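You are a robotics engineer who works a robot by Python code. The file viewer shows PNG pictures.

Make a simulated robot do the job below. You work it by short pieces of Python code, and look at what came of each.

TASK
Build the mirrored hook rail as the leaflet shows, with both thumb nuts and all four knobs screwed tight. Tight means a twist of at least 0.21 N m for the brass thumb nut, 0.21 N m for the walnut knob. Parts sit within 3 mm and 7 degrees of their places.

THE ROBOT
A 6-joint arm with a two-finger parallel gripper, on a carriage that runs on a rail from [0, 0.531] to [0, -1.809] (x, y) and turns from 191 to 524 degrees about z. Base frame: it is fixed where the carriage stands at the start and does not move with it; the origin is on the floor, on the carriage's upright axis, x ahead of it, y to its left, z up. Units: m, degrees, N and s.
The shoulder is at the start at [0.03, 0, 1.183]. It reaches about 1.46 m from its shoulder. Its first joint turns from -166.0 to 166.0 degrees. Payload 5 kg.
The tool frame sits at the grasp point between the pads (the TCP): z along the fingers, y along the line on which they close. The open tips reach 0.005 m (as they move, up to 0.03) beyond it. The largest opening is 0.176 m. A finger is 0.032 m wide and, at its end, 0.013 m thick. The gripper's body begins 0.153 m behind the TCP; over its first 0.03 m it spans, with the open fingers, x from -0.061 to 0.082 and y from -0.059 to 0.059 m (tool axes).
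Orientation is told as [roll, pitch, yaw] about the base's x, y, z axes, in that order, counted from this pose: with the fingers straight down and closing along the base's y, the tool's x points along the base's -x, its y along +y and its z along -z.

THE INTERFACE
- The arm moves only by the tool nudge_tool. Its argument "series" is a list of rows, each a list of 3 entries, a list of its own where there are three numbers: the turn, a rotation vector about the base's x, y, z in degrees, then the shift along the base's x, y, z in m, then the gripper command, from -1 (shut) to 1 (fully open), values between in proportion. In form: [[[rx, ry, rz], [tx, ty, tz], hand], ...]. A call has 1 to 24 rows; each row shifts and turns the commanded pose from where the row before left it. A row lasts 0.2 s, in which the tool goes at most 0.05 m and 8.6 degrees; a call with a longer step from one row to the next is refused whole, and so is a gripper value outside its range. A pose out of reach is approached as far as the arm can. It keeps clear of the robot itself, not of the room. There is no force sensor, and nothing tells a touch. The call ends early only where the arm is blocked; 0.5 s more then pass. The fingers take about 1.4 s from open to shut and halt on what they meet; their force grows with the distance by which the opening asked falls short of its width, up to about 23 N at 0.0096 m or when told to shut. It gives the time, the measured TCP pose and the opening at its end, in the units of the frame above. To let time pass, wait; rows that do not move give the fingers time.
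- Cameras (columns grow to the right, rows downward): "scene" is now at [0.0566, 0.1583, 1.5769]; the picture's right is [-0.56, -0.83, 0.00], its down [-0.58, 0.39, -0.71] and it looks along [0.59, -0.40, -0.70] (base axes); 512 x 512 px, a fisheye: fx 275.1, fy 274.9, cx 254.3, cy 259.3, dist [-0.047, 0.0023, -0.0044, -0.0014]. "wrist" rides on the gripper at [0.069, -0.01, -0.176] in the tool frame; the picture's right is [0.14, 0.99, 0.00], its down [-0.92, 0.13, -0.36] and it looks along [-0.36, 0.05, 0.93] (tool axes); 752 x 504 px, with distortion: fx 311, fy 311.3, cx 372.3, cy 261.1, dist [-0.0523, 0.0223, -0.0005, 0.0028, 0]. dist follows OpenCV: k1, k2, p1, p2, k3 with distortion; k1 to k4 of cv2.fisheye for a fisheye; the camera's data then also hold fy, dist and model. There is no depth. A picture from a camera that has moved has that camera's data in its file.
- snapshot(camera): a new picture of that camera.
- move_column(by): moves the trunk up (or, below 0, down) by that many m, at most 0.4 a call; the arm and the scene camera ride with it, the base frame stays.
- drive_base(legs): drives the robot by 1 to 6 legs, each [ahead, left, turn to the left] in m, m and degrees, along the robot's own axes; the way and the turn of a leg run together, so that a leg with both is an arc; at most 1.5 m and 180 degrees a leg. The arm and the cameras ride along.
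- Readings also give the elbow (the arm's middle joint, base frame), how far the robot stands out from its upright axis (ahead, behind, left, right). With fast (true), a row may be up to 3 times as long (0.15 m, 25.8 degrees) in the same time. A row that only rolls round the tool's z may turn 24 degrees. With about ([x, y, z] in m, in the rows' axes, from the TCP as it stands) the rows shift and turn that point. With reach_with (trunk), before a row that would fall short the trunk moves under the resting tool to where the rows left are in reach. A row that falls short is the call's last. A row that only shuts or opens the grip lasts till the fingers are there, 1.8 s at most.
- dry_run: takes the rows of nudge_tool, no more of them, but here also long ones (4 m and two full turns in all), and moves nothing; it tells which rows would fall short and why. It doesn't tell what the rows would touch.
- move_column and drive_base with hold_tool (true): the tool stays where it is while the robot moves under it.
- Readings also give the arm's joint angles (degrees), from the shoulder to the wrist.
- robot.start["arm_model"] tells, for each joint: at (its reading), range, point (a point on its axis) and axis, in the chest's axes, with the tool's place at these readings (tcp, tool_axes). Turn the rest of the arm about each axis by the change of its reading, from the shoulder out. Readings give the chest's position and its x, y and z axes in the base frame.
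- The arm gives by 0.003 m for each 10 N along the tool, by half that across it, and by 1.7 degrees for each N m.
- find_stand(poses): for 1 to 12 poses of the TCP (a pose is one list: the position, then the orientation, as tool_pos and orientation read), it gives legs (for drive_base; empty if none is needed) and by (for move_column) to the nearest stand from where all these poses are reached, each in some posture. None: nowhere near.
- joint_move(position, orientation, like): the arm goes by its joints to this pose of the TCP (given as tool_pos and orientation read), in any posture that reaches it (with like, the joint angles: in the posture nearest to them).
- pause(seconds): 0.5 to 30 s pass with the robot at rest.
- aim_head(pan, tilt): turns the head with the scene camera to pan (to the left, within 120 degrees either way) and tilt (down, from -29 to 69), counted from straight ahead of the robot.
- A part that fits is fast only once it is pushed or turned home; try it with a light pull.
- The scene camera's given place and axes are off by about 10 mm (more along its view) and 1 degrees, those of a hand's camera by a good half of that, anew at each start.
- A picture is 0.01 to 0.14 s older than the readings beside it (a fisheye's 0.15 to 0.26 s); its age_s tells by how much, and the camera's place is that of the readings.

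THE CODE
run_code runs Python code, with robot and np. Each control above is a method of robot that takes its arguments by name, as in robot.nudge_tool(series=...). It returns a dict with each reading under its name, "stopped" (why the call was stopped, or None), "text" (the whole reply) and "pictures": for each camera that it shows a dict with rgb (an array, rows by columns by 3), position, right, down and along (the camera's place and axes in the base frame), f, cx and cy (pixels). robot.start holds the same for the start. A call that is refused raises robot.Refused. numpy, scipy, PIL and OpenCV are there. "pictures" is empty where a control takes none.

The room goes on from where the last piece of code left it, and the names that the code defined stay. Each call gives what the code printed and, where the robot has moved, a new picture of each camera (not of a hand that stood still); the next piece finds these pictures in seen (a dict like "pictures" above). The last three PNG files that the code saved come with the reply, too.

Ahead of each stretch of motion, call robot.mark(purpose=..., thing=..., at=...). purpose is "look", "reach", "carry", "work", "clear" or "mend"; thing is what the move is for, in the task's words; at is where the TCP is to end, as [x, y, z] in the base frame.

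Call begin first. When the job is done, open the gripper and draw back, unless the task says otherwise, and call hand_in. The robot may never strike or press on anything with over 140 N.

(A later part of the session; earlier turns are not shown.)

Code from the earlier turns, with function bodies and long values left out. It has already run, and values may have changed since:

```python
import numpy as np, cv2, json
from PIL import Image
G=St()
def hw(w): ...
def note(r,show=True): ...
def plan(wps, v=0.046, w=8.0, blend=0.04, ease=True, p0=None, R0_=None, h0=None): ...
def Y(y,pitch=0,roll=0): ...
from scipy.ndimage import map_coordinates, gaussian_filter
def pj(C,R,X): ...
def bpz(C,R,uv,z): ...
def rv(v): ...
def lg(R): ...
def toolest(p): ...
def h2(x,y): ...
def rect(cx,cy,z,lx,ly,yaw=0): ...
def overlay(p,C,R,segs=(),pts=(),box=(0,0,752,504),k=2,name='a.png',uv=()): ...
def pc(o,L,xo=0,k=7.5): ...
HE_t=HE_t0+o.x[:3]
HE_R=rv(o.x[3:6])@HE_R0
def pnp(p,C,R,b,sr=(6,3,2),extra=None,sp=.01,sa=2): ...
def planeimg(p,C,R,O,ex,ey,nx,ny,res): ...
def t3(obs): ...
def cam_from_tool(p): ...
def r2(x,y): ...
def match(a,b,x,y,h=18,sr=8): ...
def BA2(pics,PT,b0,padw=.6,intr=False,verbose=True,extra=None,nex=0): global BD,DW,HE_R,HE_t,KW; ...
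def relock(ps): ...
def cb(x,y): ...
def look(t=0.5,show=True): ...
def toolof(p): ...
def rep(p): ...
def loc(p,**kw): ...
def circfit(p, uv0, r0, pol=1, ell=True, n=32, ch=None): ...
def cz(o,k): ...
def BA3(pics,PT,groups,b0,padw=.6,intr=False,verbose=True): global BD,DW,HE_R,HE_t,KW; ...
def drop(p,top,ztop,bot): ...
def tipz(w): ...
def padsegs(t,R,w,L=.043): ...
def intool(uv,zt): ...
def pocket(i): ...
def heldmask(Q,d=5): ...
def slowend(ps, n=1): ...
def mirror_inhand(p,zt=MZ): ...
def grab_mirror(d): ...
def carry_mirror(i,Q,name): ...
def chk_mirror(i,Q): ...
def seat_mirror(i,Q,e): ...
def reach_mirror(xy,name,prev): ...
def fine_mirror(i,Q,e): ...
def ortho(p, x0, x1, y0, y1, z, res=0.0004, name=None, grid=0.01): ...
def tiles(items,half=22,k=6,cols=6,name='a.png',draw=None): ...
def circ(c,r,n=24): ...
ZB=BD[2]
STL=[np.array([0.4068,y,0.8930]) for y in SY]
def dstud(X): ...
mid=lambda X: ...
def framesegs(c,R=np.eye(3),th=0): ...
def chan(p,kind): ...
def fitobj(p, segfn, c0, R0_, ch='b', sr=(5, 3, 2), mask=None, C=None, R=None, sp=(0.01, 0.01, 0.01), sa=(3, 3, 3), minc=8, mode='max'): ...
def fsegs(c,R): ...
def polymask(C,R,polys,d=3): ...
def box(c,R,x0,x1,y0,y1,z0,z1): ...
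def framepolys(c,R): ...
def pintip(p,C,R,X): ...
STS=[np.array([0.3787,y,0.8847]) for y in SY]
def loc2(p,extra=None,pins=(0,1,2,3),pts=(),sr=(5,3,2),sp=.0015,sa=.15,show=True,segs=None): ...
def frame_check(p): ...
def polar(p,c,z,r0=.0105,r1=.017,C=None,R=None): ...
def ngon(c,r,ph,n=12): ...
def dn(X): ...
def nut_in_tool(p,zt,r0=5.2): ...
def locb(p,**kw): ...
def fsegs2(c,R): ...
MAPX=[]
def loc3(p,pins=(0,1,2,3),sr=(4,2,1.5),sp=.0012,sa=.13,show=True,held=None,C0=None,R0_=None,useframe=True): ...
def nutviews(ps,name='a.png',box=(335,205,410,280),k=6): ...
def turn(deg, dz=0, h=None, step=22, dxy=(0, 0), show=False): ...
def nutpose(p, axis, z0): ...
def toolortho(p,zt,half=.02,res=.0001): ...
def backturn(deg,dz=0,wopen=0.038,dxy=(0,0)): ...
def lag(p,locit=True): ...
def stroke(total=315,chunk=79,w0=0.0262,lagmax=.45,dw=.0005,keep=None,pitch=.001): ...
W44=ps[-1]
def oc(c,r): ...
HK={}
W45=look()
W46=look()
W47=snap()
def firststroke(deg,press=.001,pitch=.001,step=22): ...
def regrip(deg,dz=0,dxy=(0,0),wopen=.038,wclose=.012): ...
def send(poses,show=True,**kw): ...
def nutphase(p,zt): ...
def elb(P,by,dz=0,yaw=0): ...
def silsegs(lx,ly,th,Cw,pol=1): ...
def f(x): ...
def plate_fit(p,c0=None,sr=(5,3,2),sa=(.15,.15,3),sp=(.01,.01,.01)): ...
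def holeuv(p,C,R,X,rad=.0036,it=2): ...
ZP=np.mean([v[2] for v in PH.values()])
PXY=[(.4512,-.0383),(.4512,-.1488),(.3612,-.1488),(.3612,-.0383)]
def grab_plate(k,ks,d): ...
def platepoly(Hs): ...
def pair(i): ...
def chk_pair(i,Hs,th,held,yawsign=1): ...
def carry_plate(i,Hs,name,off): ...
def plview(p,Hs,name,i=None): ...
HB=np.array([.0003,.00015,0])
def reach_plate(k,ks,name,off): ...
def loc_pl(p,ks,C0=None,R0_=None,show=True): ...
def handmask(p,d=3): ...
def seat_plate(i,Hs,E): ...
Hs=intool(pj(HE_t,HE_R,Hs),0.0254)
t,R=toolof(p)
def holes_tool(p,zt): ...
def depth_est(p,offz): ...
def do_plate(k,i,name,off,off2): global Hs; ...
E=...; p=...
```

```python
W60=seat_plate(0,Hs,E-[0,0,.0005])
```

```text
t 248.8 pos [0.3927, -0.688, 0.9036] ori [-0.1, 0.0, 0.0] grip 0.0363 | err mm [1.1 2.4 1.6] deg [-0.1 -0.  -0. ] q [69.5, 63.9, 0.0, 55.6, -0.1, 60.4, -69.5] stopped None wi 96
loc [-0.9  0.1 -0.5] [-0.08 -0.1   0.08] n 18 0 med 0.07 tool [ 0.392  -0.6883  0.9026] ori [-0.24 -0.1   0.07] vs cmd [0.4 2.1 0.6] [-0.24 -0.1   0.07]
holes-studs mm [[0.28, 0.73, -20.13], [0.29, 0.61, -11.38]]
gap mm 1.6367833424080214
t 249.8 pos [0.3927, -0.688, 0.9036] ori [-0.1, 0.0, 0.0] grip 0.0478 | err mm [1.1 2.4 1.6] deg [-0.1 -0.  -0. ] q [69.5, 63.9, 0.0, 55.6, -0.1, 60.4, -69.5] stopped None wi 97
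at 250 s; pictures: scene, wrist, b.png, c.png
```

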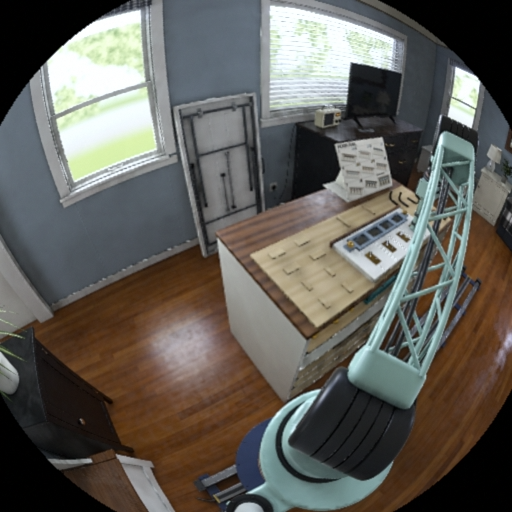

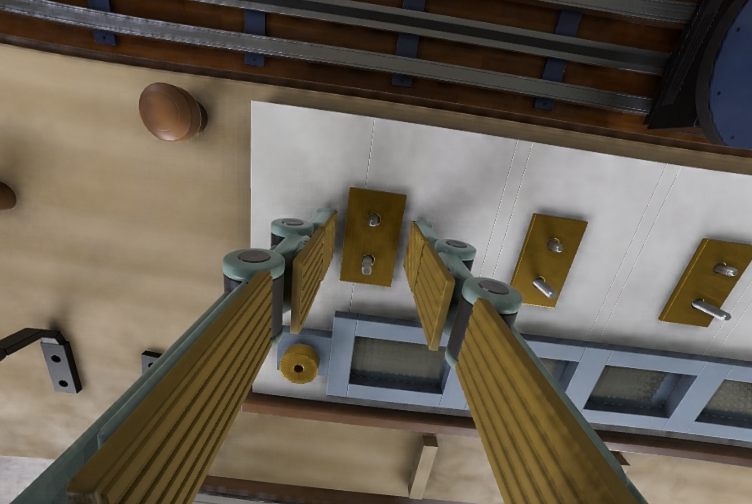

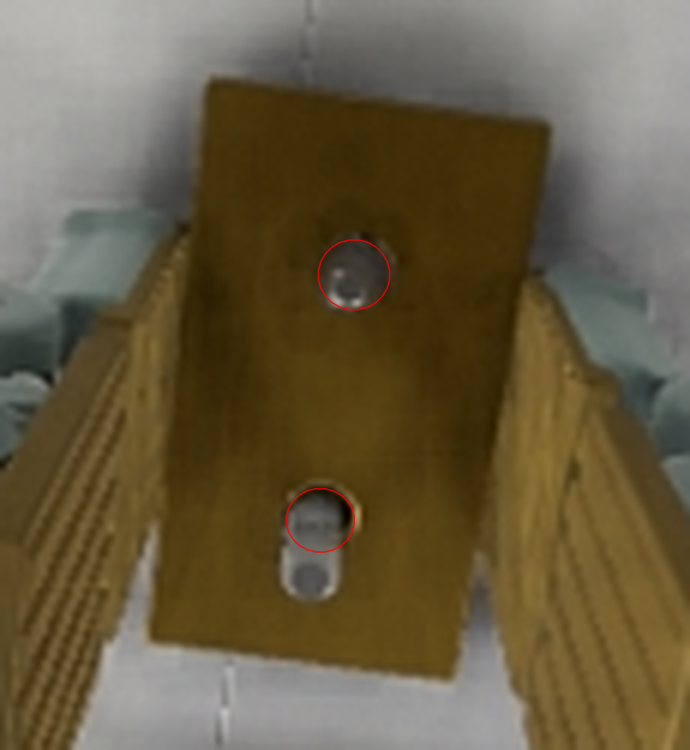

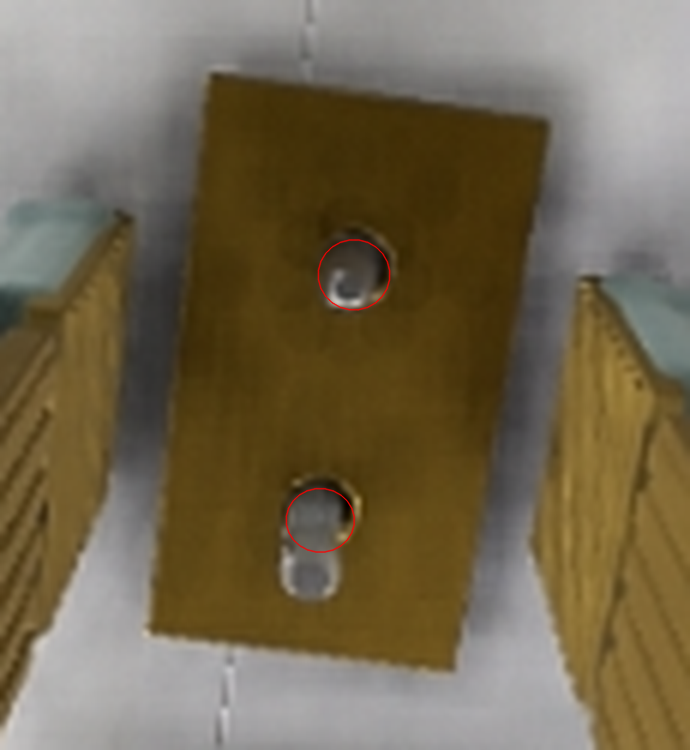

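```python
G.p=G.p+[.0004,.0018,.0005]
H1c=(HK['1a']+HK['1b'])/2
robot.mark(purpose='reach',thing='first hook',at=[H1c[0],H1c[1],0.882])
send(plan([(G.p+[0,0,0.048],Y(0),hw(.046)),([H1c[0],H1c[1]+0.345,0.96],Y(-29.2),hw(0.034))],v=0.035,blend=0.025),show=False)
b0=np.array(G.last['robot x, y, heading'])
r=robot.drive_base(legs=[[0,-0.345,0]]);print(r['robot x, y, heading'],r['stopped'])
G.p=G.p+[0,r['robot x, y, heading'][1]-b0[1],0];note(r)
W61=look()
def hooksegs(a,b,z=0.8568):
    c=(a+b)/2;d=b-a;return rect(c[0],c[1],z,.054,.018,np.degrees(np.arctan2(d[1],d[0])))
overlay(W61,W61['C'],W61['R'],segs=[s_ for k in '1234' for s_ in hooksegs(HK[k+'a'],HK[k+'b'])],pts=list(HK.values()))
```

```text
[0.0024, -0.069, 0.3] None
t 254.8 pos [0.5449, -1.028, 0.9601] ori [0.0, 0.0, -28.9] grip 0.0339 | err mm [8.4 7.2 0.1] deg [0.  0.  0.3] q [62.2, 69.3, 0.0, 35.6, -0.1, 75.1, -33.0] stopped None wi 98
t 255.3 pos [0.5438, -1.0268, 0.9607] ori [-0.1, 0.0, -28.9] grip 0.0339 | err mm [7.3 8.4 0.7] deg [-0.09  0.05  0.3 ] q [62.2, 69.3, 0.0, 35.7, -0.1, 75.0, -32.9] stopped None wi 98
at 255 s; pictures: scene, wrist, a.png
```

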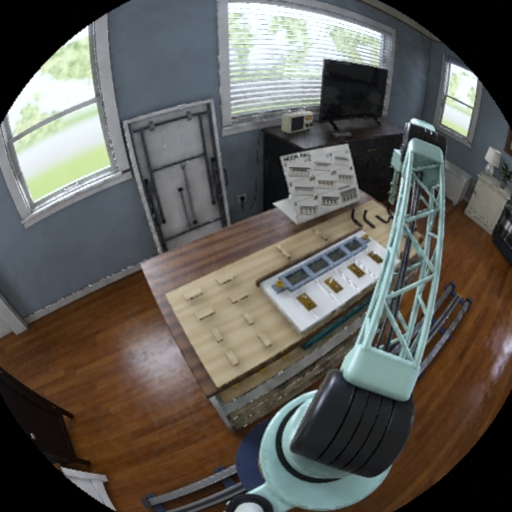

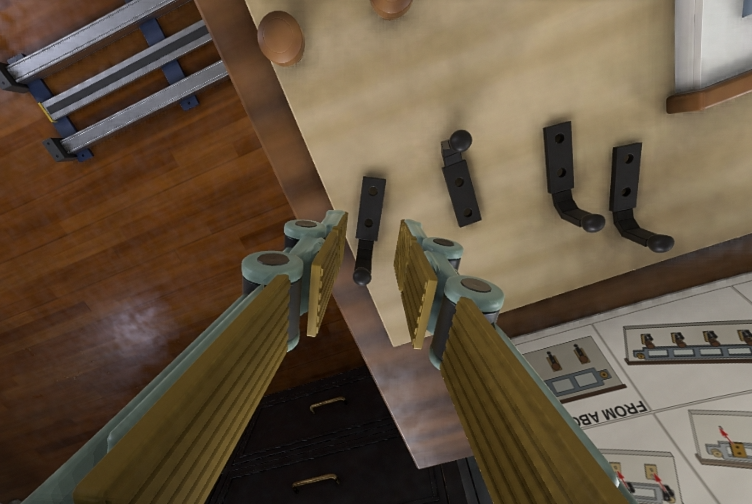

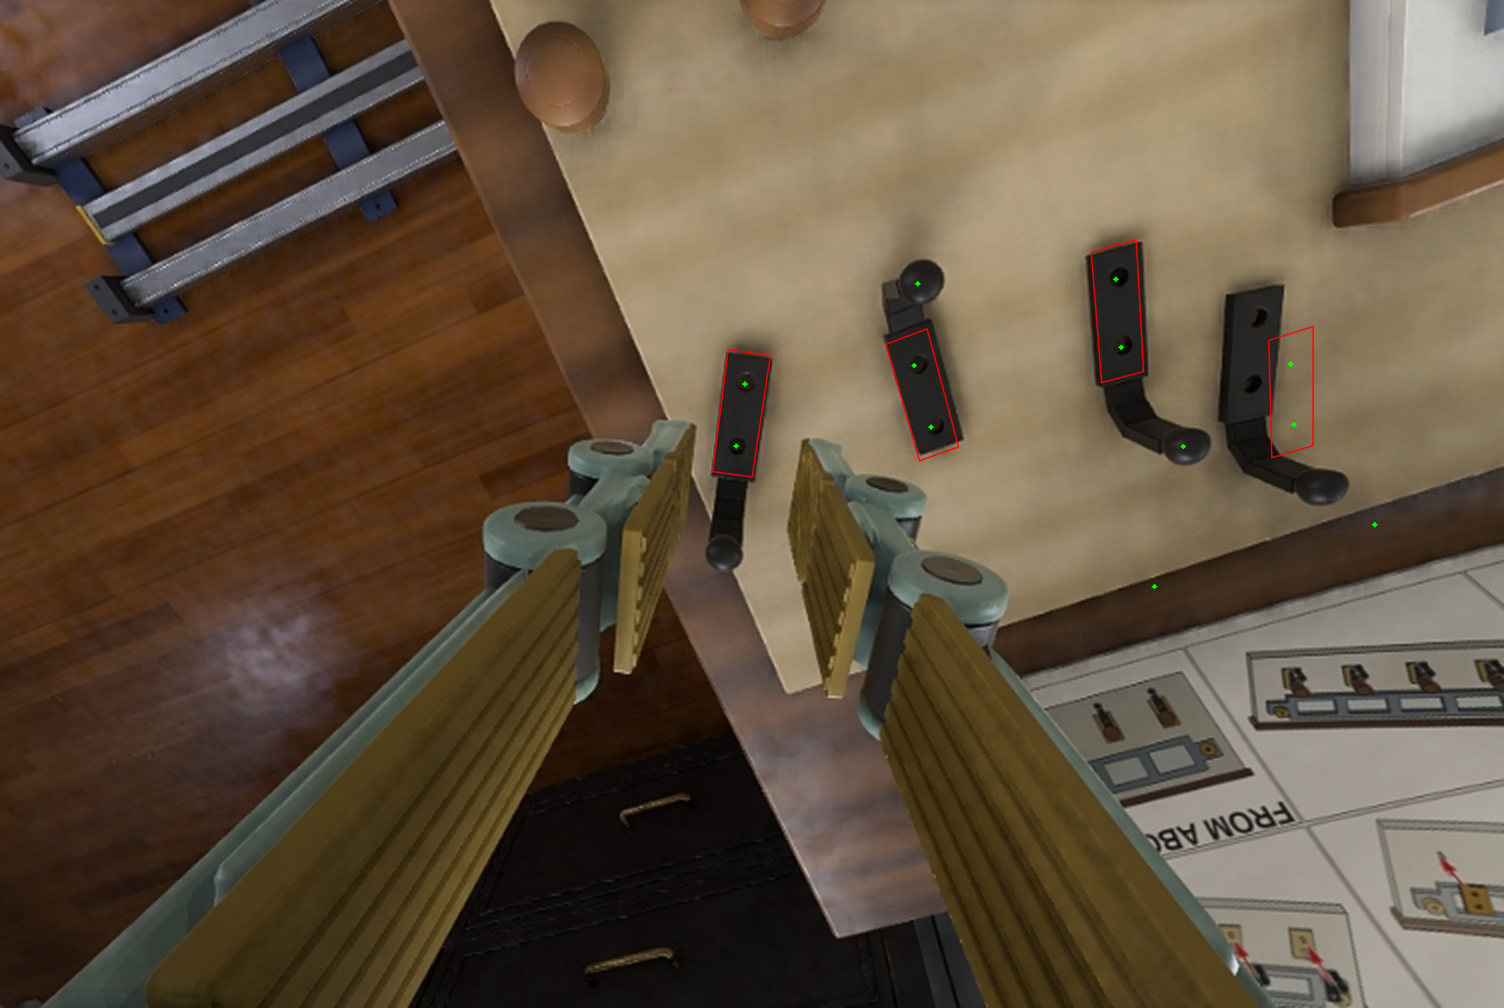

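```python
L=[W44,W45,W46,W47,G.pics[91],W61]
for p in (W47,): p['C'],p['R']=cam_from_tool(p)
print([p['t'] for p in L])
ims_=[ortho(p,.53,.70,-.90,-.75,.8568,.0004) for p in L]
for im in ims_:
    for k in('4a','4b','3a','3b'): cv2.circle(im,(int((HK[k][1]+.90)/.0004),int((HK[k][0]-.53)/.0004)),3,(0,255,0),-1)
Image.fromarray(np.vstack([np.hstack(ims_[:3]),np.hstack(ims_[3:])])).save('a.png')
print(bpz(W61['C'],W61['R'],[h2(1259,317),h2(1252,384),h2(1119,276),h2(1123,345),h2(918,364),h2(935,425),h2(746,382),h2(737,445)],.8568))
```

```text
[132.7, 137.2, 138.8, 139.5, 233.2, 255.3]
[[ 0.5754 -0.8088  0.8568]
 [ 0.6031 -0.8141  0.8568]
 [ 0.5384 -0.8615  0.8568]
 [ 0.5665 -0.8646  0.8568]
 [ 0.5433 -0.9483  0.8568]
 [ 0.5713 -0.9485  0.8568]
 [ 0.5241 -1.0194  0.8568]
 [ 0.5485 -1.0331  0.8568]]
at 255 s; pictures: a.png
```

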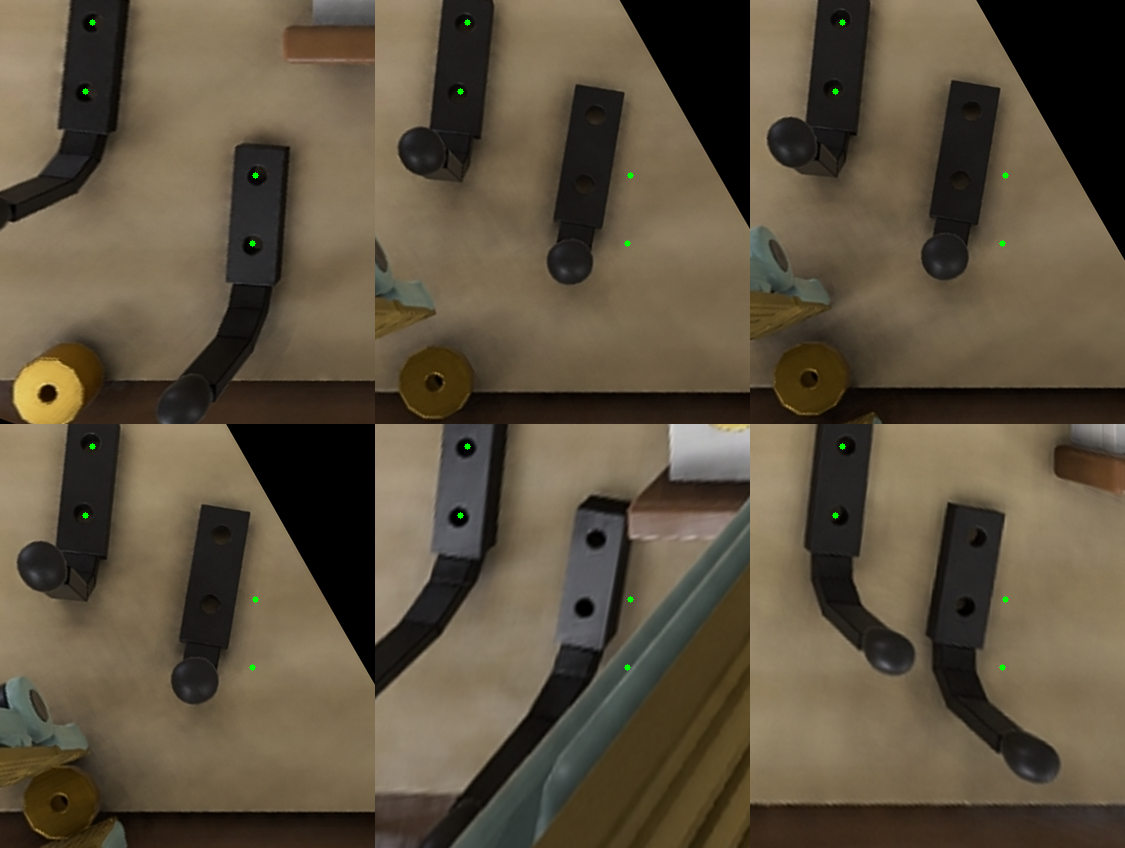

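```python
t,R=toolest(W61);G.p=t.copy();G.R=rv([0,0,lg(R@G.R.T)[2]])@G.R
Hh=bpz(W61['C'],W61['R'],[h2(1259,317),h2(1252,384),h2(1119,276),h2(1123,345),h2(918,364),h2(935,425),h2(746,382),h2(737,445)],.8568)
sh=(np.array([HK[k] for k in('3a','3b','2b','2a','1a','1b')])-Hh[2:]).mean(0);sh[2]=0;print(sh)
HK['4a'],HK['4b']=Hh[0]+sh,Hh[1]+sh
ZH=0.8568
def bright(p,g=.5): 
    q=dict(p);q['rgb']=(255*(p['rgb']/255.)**g).astype(np.uint8);return q
a,b=Hh[6],Hh[7];yw=np.degrees(np.arctan2(*(b-a)[[1,0]]));print(yw)
tg=np.array([*((a+b)/2)[:2],0.8830])
send(slowend(plan([(tg+[0,0,.04],Y(yw)),(tg,)],v=0.013,blend=0.01)),show=False)
W62=look();t,R=toolof(W62);print(t)
Image.fromarray(toolortho(bright(W62),t[2]-ZH,half=.04)).save('a.png')
```

```text
[ 0.0002 -0.0013  0.    ]
-29.296347581497947
t 257.8 pos [0.5377, -1.0273, 0.8813] ori [0.0, 0.3, -29.4] grip 0.0339 | err mm [ 1.4 -1.  -1.7] deg [ 0.15  0.26 -0.1 ] q [62.5, 71.9, 0.0, 39.2, -0.1, 69.0, -32.7] stopped None wi 99
[ 0.5372 -1.0265  0.8813]
at 258 s; pictures: scene, wrist, a.png
```

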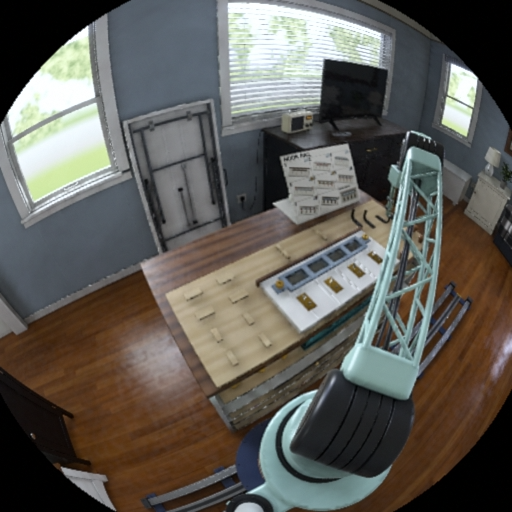

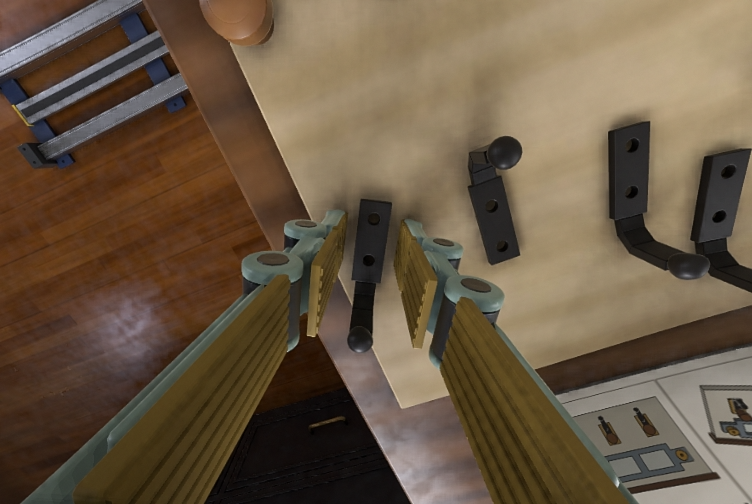

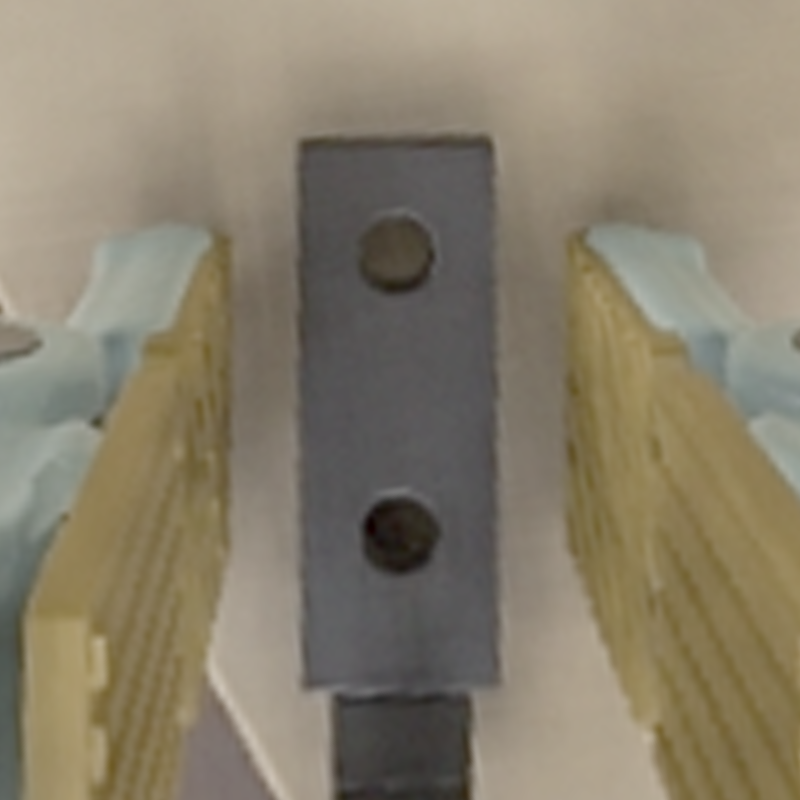

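```python
def hook_holes(p,zt,r=.0039):
    im=cv2.cvtColor(toolortho(bright(p),zt,half=.03),cv2.COLOR_RGB2LAB).astype(np.float32);res=.0001
    gx=[gaussian_filter(im[...,c],4,order=(0,1)) for c in range(3)];gy=[gaussian_filter(im[...,c],4,order=(1,0)) for c in range(3)]
    an=np.linspace(0,2*np.pi,48,endpoint=False);ca,sa_=np.cos(an),np.sin(an);out=[]
    for x0 in(-.014,.014):
        best=(-1,)
        cy,cx=np.meshgrid(np.arange(-30,31)+(.03-x0)/res,np.arange(-22,23)+.03/res,indexing='ij')
        sc=0
        for rr in (r/res-2,r/res,r/res+2):
            Yy=cy[...,None]+rr*sa_;Xx=cx[...,None]+rr*ca
            g=sum(np.abs(map_coordinates(gx[c],[Yy,Xx],order=1)*ca+map_coordinates(gy[c],[Yy,Xx],order=1)*sa_) for c in range(3))
            sc=sc+np.sqrt(g).mean(-1)
        j,i=np.unravel_index(sc.argmax(),sc.shape);out.append([.03-cy[j,i]*res,cx[j,i]*res-.03,zt])
    return np.array(out)   # at tool -x, at tool +x
def hookview(p,Hs,name):
    im=np.ascontiguousarray(toolortho(bright(p,.6),Hs[0][2],half=.036))
    for h in Hs: cv2.circle(im,(int((h[1]+.036)/.0001),int((.036-h[0])/.0001)),39,(255,0,0),1,cv2.LINE_AA)
    Image.fromarray(im[:,160:560]).save(name)
def hookmask(Hs,sg):
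    c=Hs.mean(0);P=box(c,np.eye(3),-.03,.03,-.01,.01,0,.005);Q=box(c,np.eye(3),sg*.025,sg*.058,-.008,.008,-.048,.005)
    return heldmask(np.array(P),4)|heldmask(np.array(Q),4)
def chk_hook(i,Hs,sg):
    # sg: side of the tool's x to which the hook's arm points
    p=look();t,R=loc3(p,pins=[],held=hookmask(Hs,sg));ha,hb=(Hs[0],Hs[1]) if sg>0 else (Hs[1],Hs[0])
    E=np.array([t+R@(ha+[0,0,.005])-STL[i],t+R@(hb+[0,0,.005])-STS[i]]);print('holes-studs mm',np.round(E*1000,2).tolist())
    return p,E
def grab_hook(d):
    p1=G.p+d
    send([(p1,G.R,hw(0.026)),(p1,G.R,hw(0.008)),(p1,G.R,hw(0.008))],show=False)
    p=look();zt=toolest(p)[0][2]-ZH;Hs=hook_holes(p,zt);print('holes',np.round(Hs*1000,2).tolist(),'spacing',np.linalg.norm(Hs[0]-Hs[1])*1000);hookview(p,Hs,'b.png')
    return p,Hs
def carry_hook(i,Hs,sg,name,y0,off,v=.04):
    y1=0 if sg>0 else -180;c=Hs.mean(0);tg=pair(i)+[0,0,STL[i][2]-ZB+.005+.004]-Y(y1)@c-off
    robot.mark(purpose='carry',thing=name,at=(pair(i)+[0,0,.033]).tolist())
    a=G.p+[0,0,.095];b=np.array([tg[0],tg[1],.975]);f=lambda u:Y(y0+(y1-y0)*u)
    ps=plan([(G.p+[0,0,.03],),(a,f(.08)),((a+b)/2,f(.5)),(b,f(.97))],v=v,w=8.4,blend=0.03)
    send(ps,show=False)
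    send(slowend(plan([(tg+[0,0,.02],Y(y1)),(tg,)],v=.02,blend=0)),show=False)
    p,E=chk_hook(i,Hs,sg);hookview(p,Hs,'a.png');return p,E
print(hook_holes(W62,.0245))
W63,Hs=grab_hook(np.array([0,0,0.0]))
if abs(G.last['grip_width']-.020)<.002 and abs(np.linalg.norm(Hs[0]-Hs[1])-.028)<.0007:
    W64,E=carry_hook(3,Hs,-1,'first hook',yw,np.array([0,0,-.001]))
```

```text
[[-0.0136 -0.0001  0.0245]
 [ 0.0144 -0.0004  0.0245]]
t 259.4 pos [0.5377, -1.0272, 0.8812] ori [0.0, 0.3, -29.3] grip 0.0199 | err mm [ 1.4 -0.9 -1.8] deg [ 0.15  0.26 -0.  ] q [62.5, 71.9, 0.0, 39.2, -0.1, 69.1, -32.7] stopped None wi 100
holes [[-13.6, 0.0, 24.43], [14.4, -0.2, 24.43]] spacing 28.00071427660373
t 266.0 pos [0.3922, -0.3305, 0.9286] ori [-0.3, 0.1, -179.9] grip 0.0199 | err mm [-0.1 -1.1  0.7] deg [ 0.3 -0.1  0.1] q [36.6, 29.6, 0.0, 145.1, 2.9, 5.3, 140.8] stopped None wi 101
loc [ 0.7 -0.1 -0.8] [-0.02  0.1   0.03] n 19 0 med 0.1 tool [ 0.3924 -0.3304  0.9277] ori [  -0.24   -0.01 -179.86] vs cmd [ 0.1 -1.  -0.2] [0.24 0.01 0.13]
holes-studs mm [[-0.03, -0.71, 4.77], [0.07, -0.97, 13.57]]
at 266 s; pictures: scene, wrist, b.png, a.png
```

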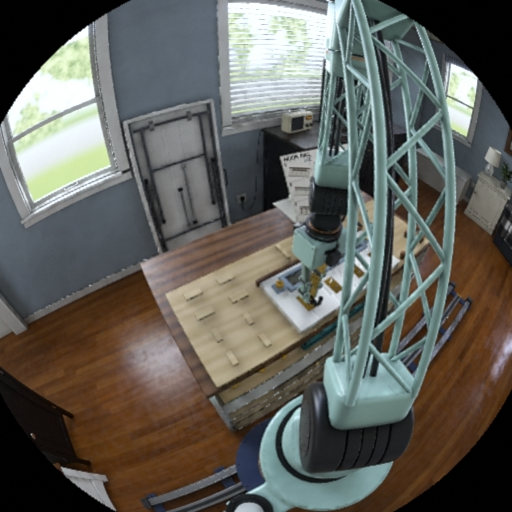

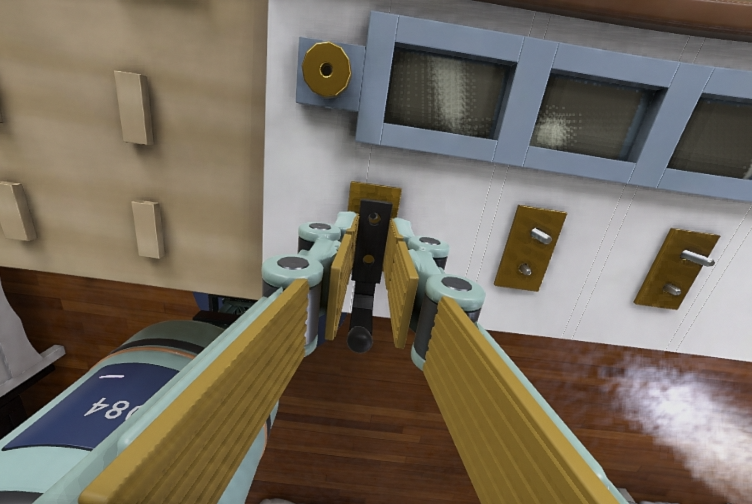

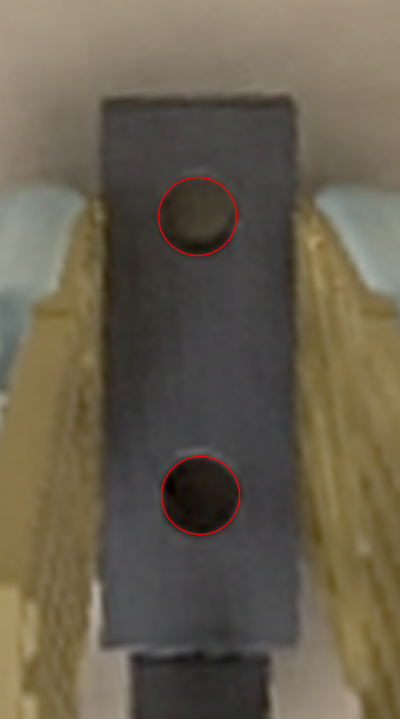

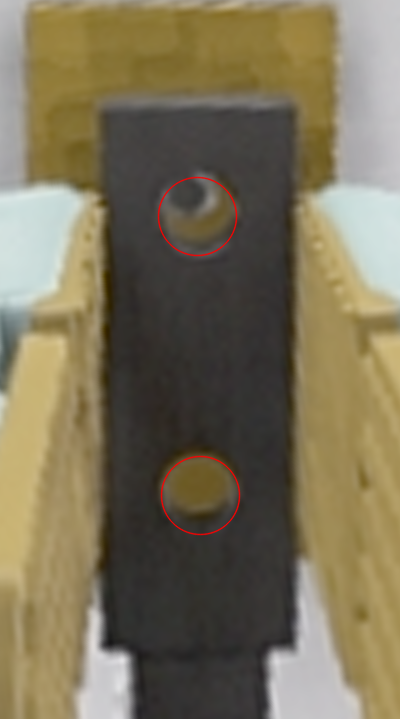

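```python
G.hooks=[]
def seat_hook(i,Hs,sg,E):
    e=E.mean(0);p0=G.p.copy();d=np.array([-e[0],-e[1],0]);D=E[0,2]+STL[i][2]-ZB-.003
    if np.abs(d).max()>.004: print('large error');return
    zs=[0,.0015,.004,.008,.013,D-.004,D-.0012,D]
    send([(p0+d+[0,0,-z],G.R,G.h) for z in zs],show=False)
    p,E=chk_hook(i,Hs,sg);hookview(p,Hs,'b.png')
    gap=E[0,2]+STL[i][2]-ZB-.003;print('gap mm',gap*1000)
    if gap<.002:
        send([(G.p+[0,0,.0005],G.R,hw(0.024)),(G.p+[0,0,.0015],G.R,hw(0.033))],show=False);p=look();hookview(p,Hs,'c.png')
        G.hooks.append(i);c=pair(i);MAPX.append(box(c,np.eye(3),-.058,-.025,-.008,.008,.003,.056))
    return p
W65=seat_hook(3,Hs,-1,E)
```

```text
t 268.4 pos [0.3918, -0.3294, 0.9067] ori [-0.3, 0.1, -179.9] grip 0.0199 | err mm [-0.5 -0.8  2.3] deg [ 0.3 -0.1  0.1] q [36.3, 32.4, 0.0, 145.6, 5.6, 2.1, 138.3] stopped None wi 102
loc [ 1.3  0.  -0.7] [0.01 0.21 0.04] n 18 0 med 0.11 tool [ 0.3924 -0.3285  0.9054] ori [  -0.27   -0.11 -179.84] vs cmd [0.1 0.  1. ] [0.26 0.11 0.16]
holes-studs mm [[-0.05, 1.16, -17.51], [0.05, 0.88, -8.66]]
gap mm 1.2615397405927347
t 270.2 pos [0.3933, -0.3294, 0.9051] ori [-0.3, 0.1, -179.9] grip 0.0331 | err mm [ 1.  -0.8 -0.8] deg [ 0.3 -0.1  0.1] q [36.3, 32.4, 0.0, 145.6, 5.9, 2.1, 138.0] stopped None wi 103
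at 270 s; pictures: scene, wrist, b.png, c.png
```

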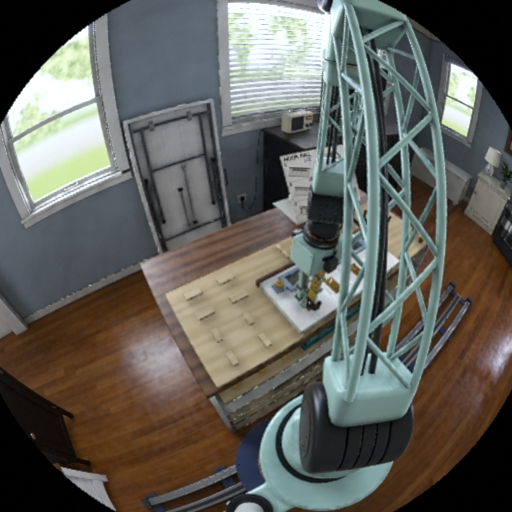

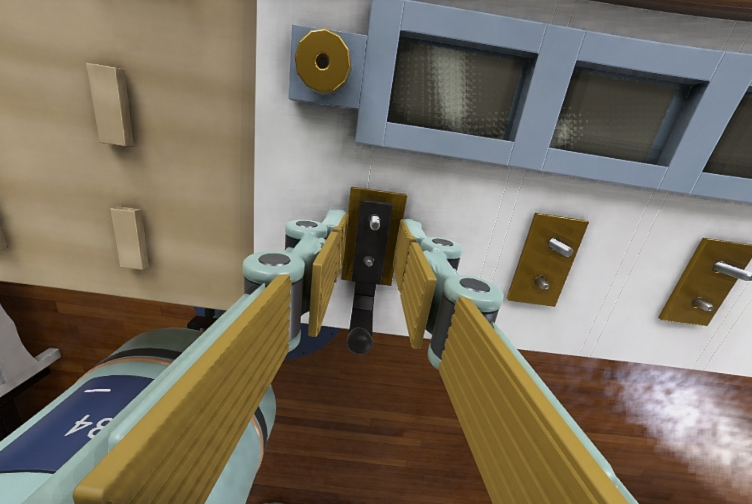

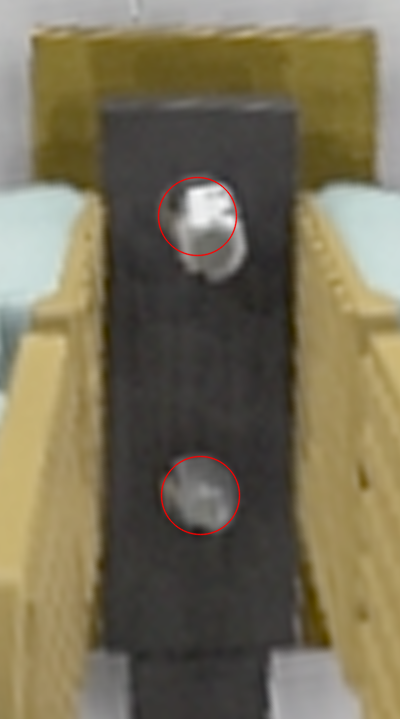

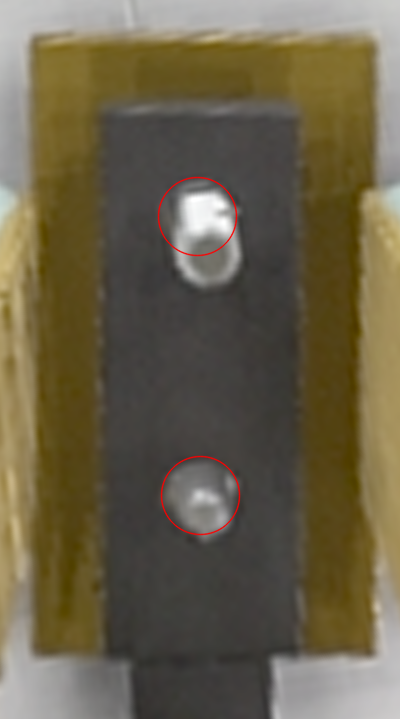

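```python
def reach_hook(k,sg,name,ycur,off):
    a,b=HK[k+'a'],HK[k+'b'];ang=np.degrees(np.arctan2(*(b-a)[[1,0]]));yw=ang-(180 if sg>0 else 0)
    yw+=360*round((ycur-yw)/360);c=(a+b)/2;tg=np.array([c[0],c[1],0.8822])-off
    robot.mark(purpose='reach',thing=name,at=[c[0],c[1],0.882])
    send(plan([(G.p+[0,0,.072],None,hw(.034)),([tg[0],tg[1],.975],Y(yw))],v=.04,blend=.025),show=False)
    send(slowend(plan([(tg+[0,0,.02],),(tg,)],v=.025,blend=0)),show=False)
    p=look();zt=toolest(p)[0][2]-ZH;Hs=hook_holes(p,zt);hookview(p,Hs,'c.png')
    c=Hs.mean(0);print('yaw',yw,'holes',np.round(Hs*1000,2).tolist(),'spacing',np.linalg.norm(Hs[0]-Hs[1])*1000)
    d=G.R@np.array([c[0]*.7,c[1]*.8,0])+[0,0,(.0250-zt)*.7]
    return p,Hs,yw,d
W66,Hs,yw,d=reach_hook('3',1,'second hook',-180,np.array([.0003,-.0005,-.0007]));print(d)
```

```text
t 276.8 pos [0.552, -0.8633, 0.8818] ori [-0.1, 0.2, 174.6] grip 0.0331 | err mm [-0.5  0.7 -1.1] deg [ 0.08 -0.21  0.21] q [57.1, 57.4, 0.0, 74.3, 0.3, 48.2, 128.5] stopped None wi 104
yaw -185.60816128780993 holes [[-14.8, 1.1, 24.45], [13.4, 1.4, 24.45]] spacing 28.20159569953445
[-0.0006 -0.0009  0.0004]
at 277 s; pictures: scene, wrist, c.png
```

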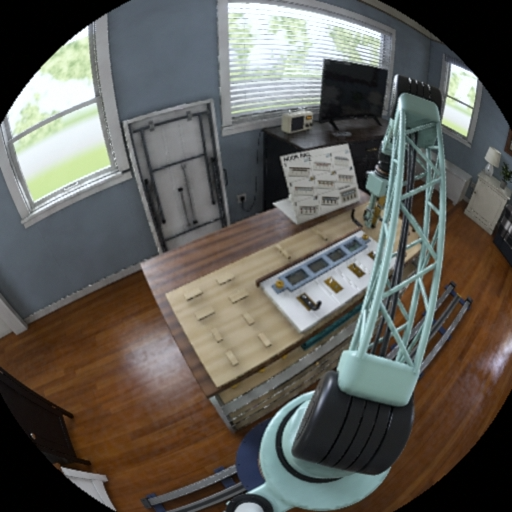

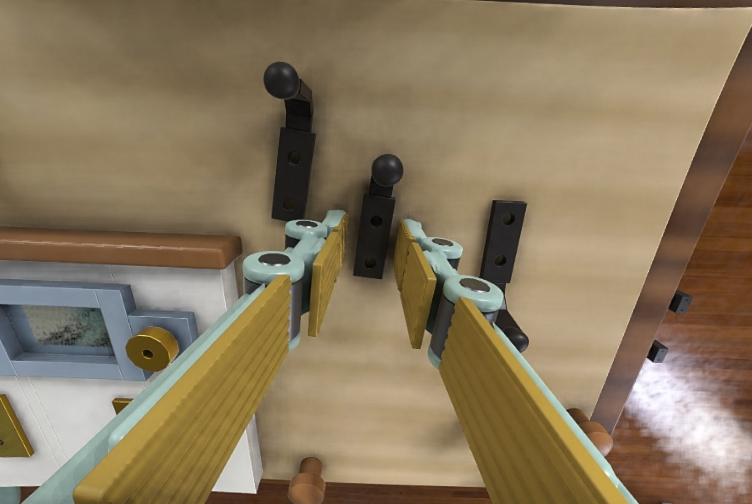

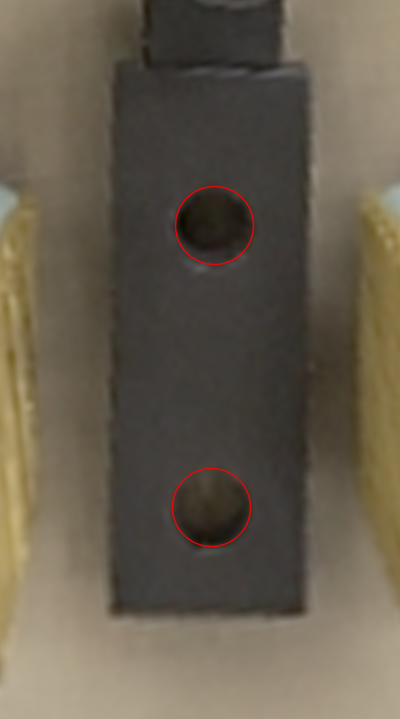

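```python
W67,Hs=grab_hook(d)
if abs(G.last['grip_width']-.020)<.002 and abs(np.linalg.norm(Hs[0]-Hs[1])-.028)<.0007:
    W68,E=carry_hook(2,Hs,1,'second hook',yw,np.array([0,-.0003,0]))
```

```text
t 278.6 pos [0.5537, -0.8641, 0.8829] ori [-0.1, 0.2, 174.6] grip 0.0201 | err mm [ 1.8  0.8 -0.4] deg [ 0.08 -0.21  0.21] q [57.2, 57.4, 0.0, 74.2, 0.3, 48.3, 128.5] stopped None wi 105
holes [[-14.7, 0.2, 26.39], [13.9, 0.4, 26.39]] spacing 28.60069929215018
t 285.7 pos [0.3929, -0.4494, 0.9275] ori [-0.1, -0.2, 0.1] grip 0.0201 | err mm [ 0.6 -0.1 -1.4] deg [-0.1  -0.2   0.09] q [46.9, 31.9, 0.0, 135.7, 0.4, 12.2, -47.0] stopped None wi 106
loc [-0.3  0.4  0.1] [ 0.04 -0.12  0.01] n 19 0 med 0.1 tool [ 0.3931 -0.449   0.9271] ori [-0.05 -0.29  0.09] vs cmd [ 0.8  0.3 -1.9] [-0.05 -0.29  0.09]
holes-studs mm [[1.13, 0.52, 2.23], [0.63, 0.68, 10.89]]
at 286 s; pictures: scene, wrist, b.png, a.png
```

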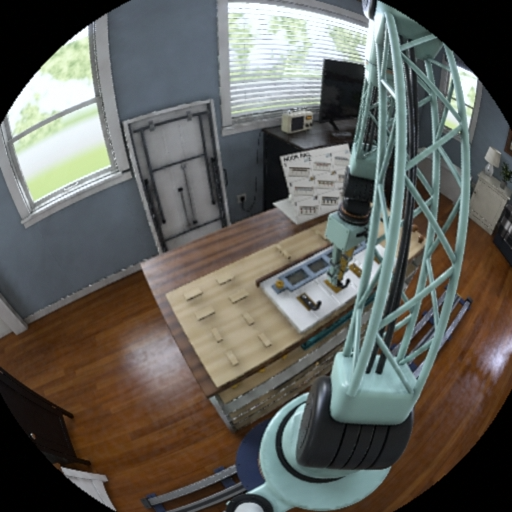

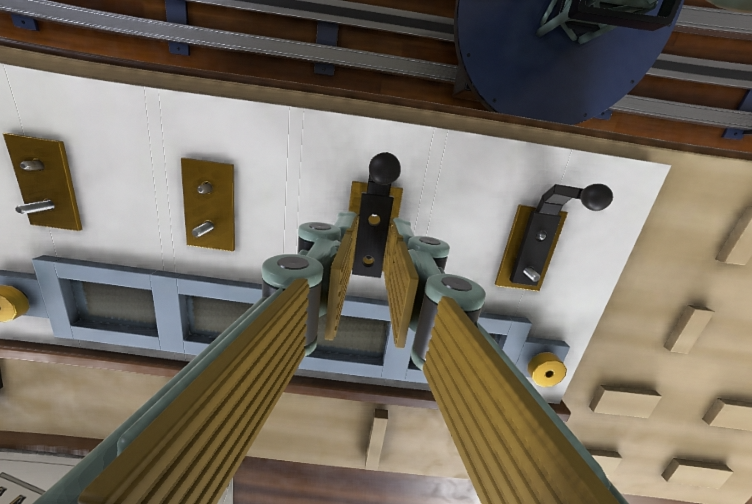

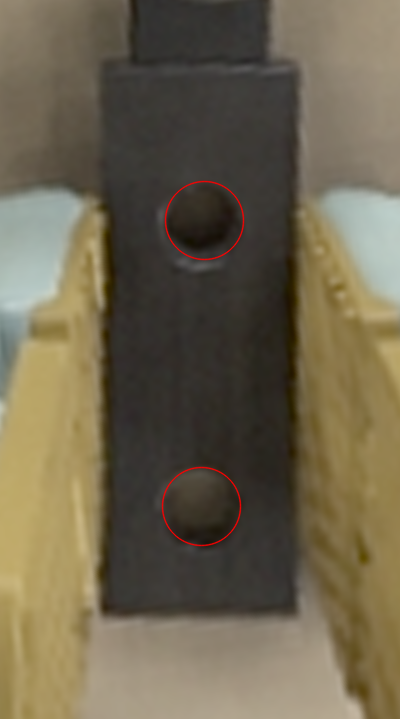

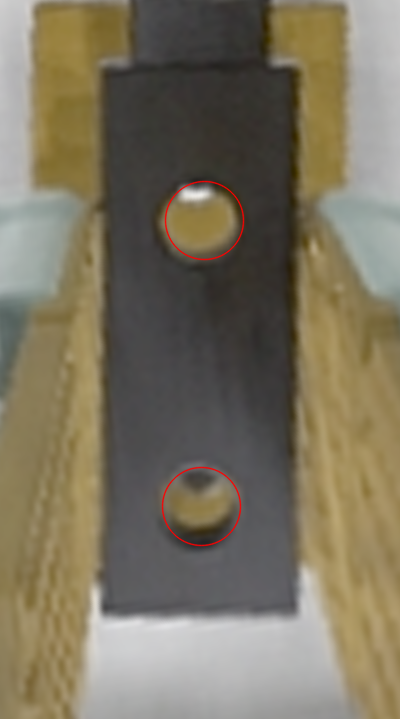

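```python
def fixH(Hs,zt):
    H=intool(pj(HE_t,HE_R,Hs),zt);c=H.mean(0);return np.array([[c[0]-.014,0,zt],[c[0]+.014,0,zt]])
def Eof(p,i,Hs,sg):
    t,R=toolof(p);ha,hb=(Hs[0],Hs[1]) if sg>0 else (Hs[1],Hs[0])
    E=np.array([t+R@(ha+[0,0,.005])-STL[i],t+R@(hb+[0,0,.005])-STS[i]]);print(np.round(E*1000,2).tolist());return E
Hs[1,0]-=.0003;Hs=fixH(Hs,.0252);E=Eof(W68,2,Hs,1)
W69=seat_hook(2,Hs,1,E*[.7,.7,1])
```

```text
[[0.6, 0.32, 3.42], [0.7, 0.28, 12.08]]
t 288.1 pos [0.3926, -0.4487, 0.9069] ori [0.0, 0.1, 0.1] grip 0.0201 | err mm [0.8 0.8 0.2] deg [-0.   0.1  0.1] q [46.8, 34.1, 0.0, 136.1, -0.5, 9.9, -46.0] stopped None wi 107
loc [-0.5  0.8 -0.5] [ 0.   -0.08  0.01] n 19 0 med 0.09 tool [ 0.3921 -0.4483  0.9063] ori [-0.01  0.02  0.06] vs cmd [ 0.3  1.1 -0.4] [-0.01  0.02  0.05]
holes-studs mm [[-0.5, 0.98, -17.36], [-0.4, 0.95, -8.55]]
gap mm 1.4121538085607481
t 290.0 pos [0.3932, -0.4489, 0.9075] ori [0.0, 0.1, 0.1] grip 0.0334 | err mm [ 1.4  0.6 -0.7] deg [-0.   0.1  0.1] q [46.8, 34.1, 0.0, 136.0, -0.7, 10.0, -45.7] stopped None wi 108
at 290 s; pictures: scene, wrist, b.png, c.png
```

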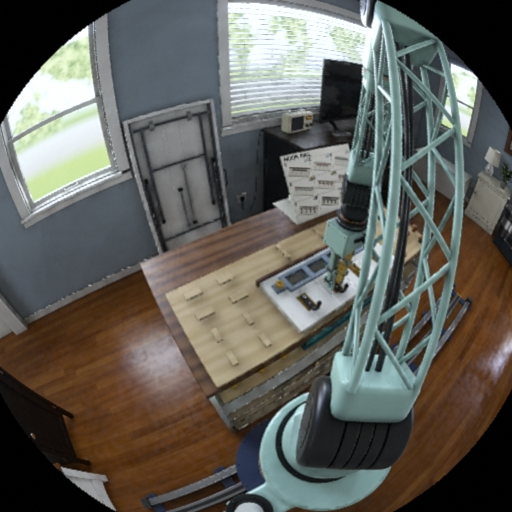

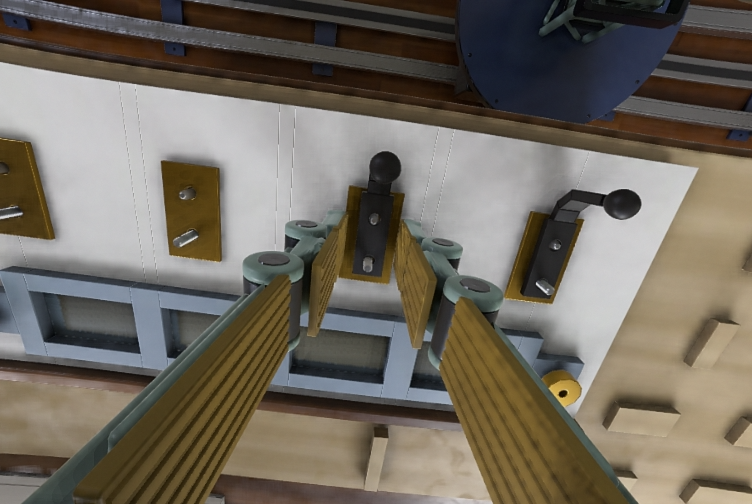

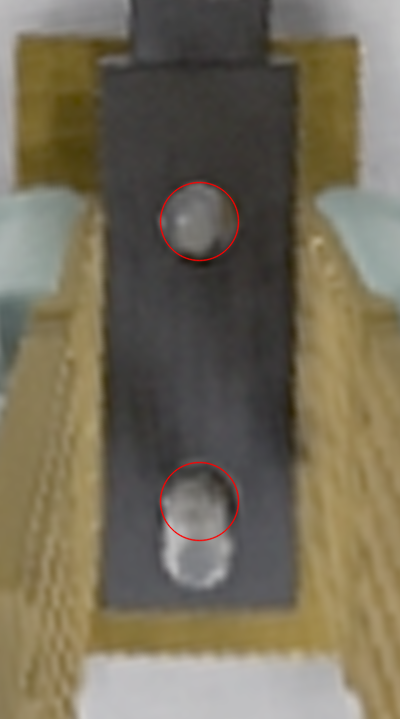

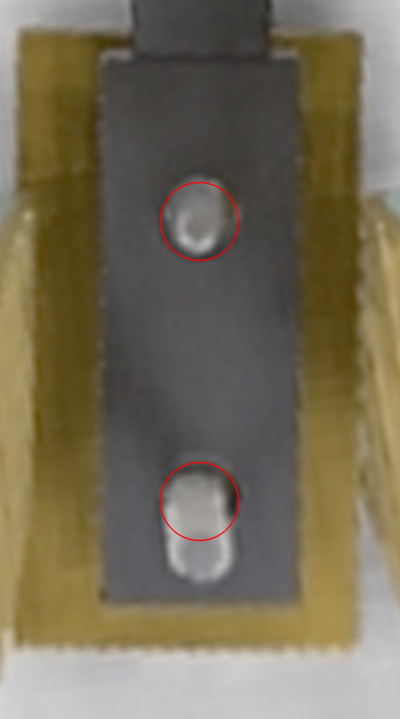

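```python
W70,Hs,yw,d=reach_hook('2',1,'third hook',0,np.array([.0005,.0003,-.001]));print(d)
if np.abs(d).max()<.003:
    W71,Hs=grab_hook(d)
    zt=(Hs[0,2]+.0250)/2;Hs=fixH(Hs,zt)
    if abs(G.last['grip_width']-.020)<.002:
        W72,E=carry_hook(1,Hs,1,'third hook',yw,np.array([.0005,.0003,-.001]))
```

```text
t 295.8 pos [0.557, -0.951, 0.8825] ori [0.1, 0.0, -0.6] grip 0.0334 | err mm [ 0.1 -0.5 -0.7] deg [ 0.1  -0.   -0.18] q [59.5, 64.3, 0.0, 57.3, 0.0, 58.4, -58.7] stopped None wi 109
yaw -0.4196307190710229 holes [[-15.3, 0.9, 25.52], [12.6, 0.6, 25.52]] spacing 27.901612856607404
[ 0.0009  0.0006 -0.0004]
t 297.2 pos [0.5585, -0.9503, 0.8827] ori [0.1, 0.0, -0.6] grip 0.02 | err mm [ 0.7 -0.4 -0.1] deg [ 0.1  -0.   -0.18] q [59.4, 64.4, 0.0, 57.2, -0.1, 58.5, -58.6] stopped None wi 110
holes [[-13.6, -0.4, 25.36], [14.9, 0.2, 25.36]] spacing 28.506315089818255
t 302.5 pos [0.395, -0.5706, 0.9276] ori [0.0, 0.0, -0.1] grip 0.02 | err mm [ 2.1 -1.  -1.1] deg [ 0.   0.  -0.1] q [54.5, 35.5, 0.0, 124.0, 0.0, 20.5, -54.1] stopped None wi 111
loc [-0.1  0.4 -0.3] [-0.01 -0.06  0.07] n 20 0 med 0.1 tool [ 0.3943 -0.5699  0.9274] ori [-0.01 -0.04  0.05] vs cmd [ 1.4 -0.3 -1.3] [-0.01 -0.04  0.04]
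holes-studs mm [[0.87, -0.58, 3.73], [0.97, -0.6, 12.51]]
at 302 s; pictures: scene, wrist, c.png, b.png, a.png
```

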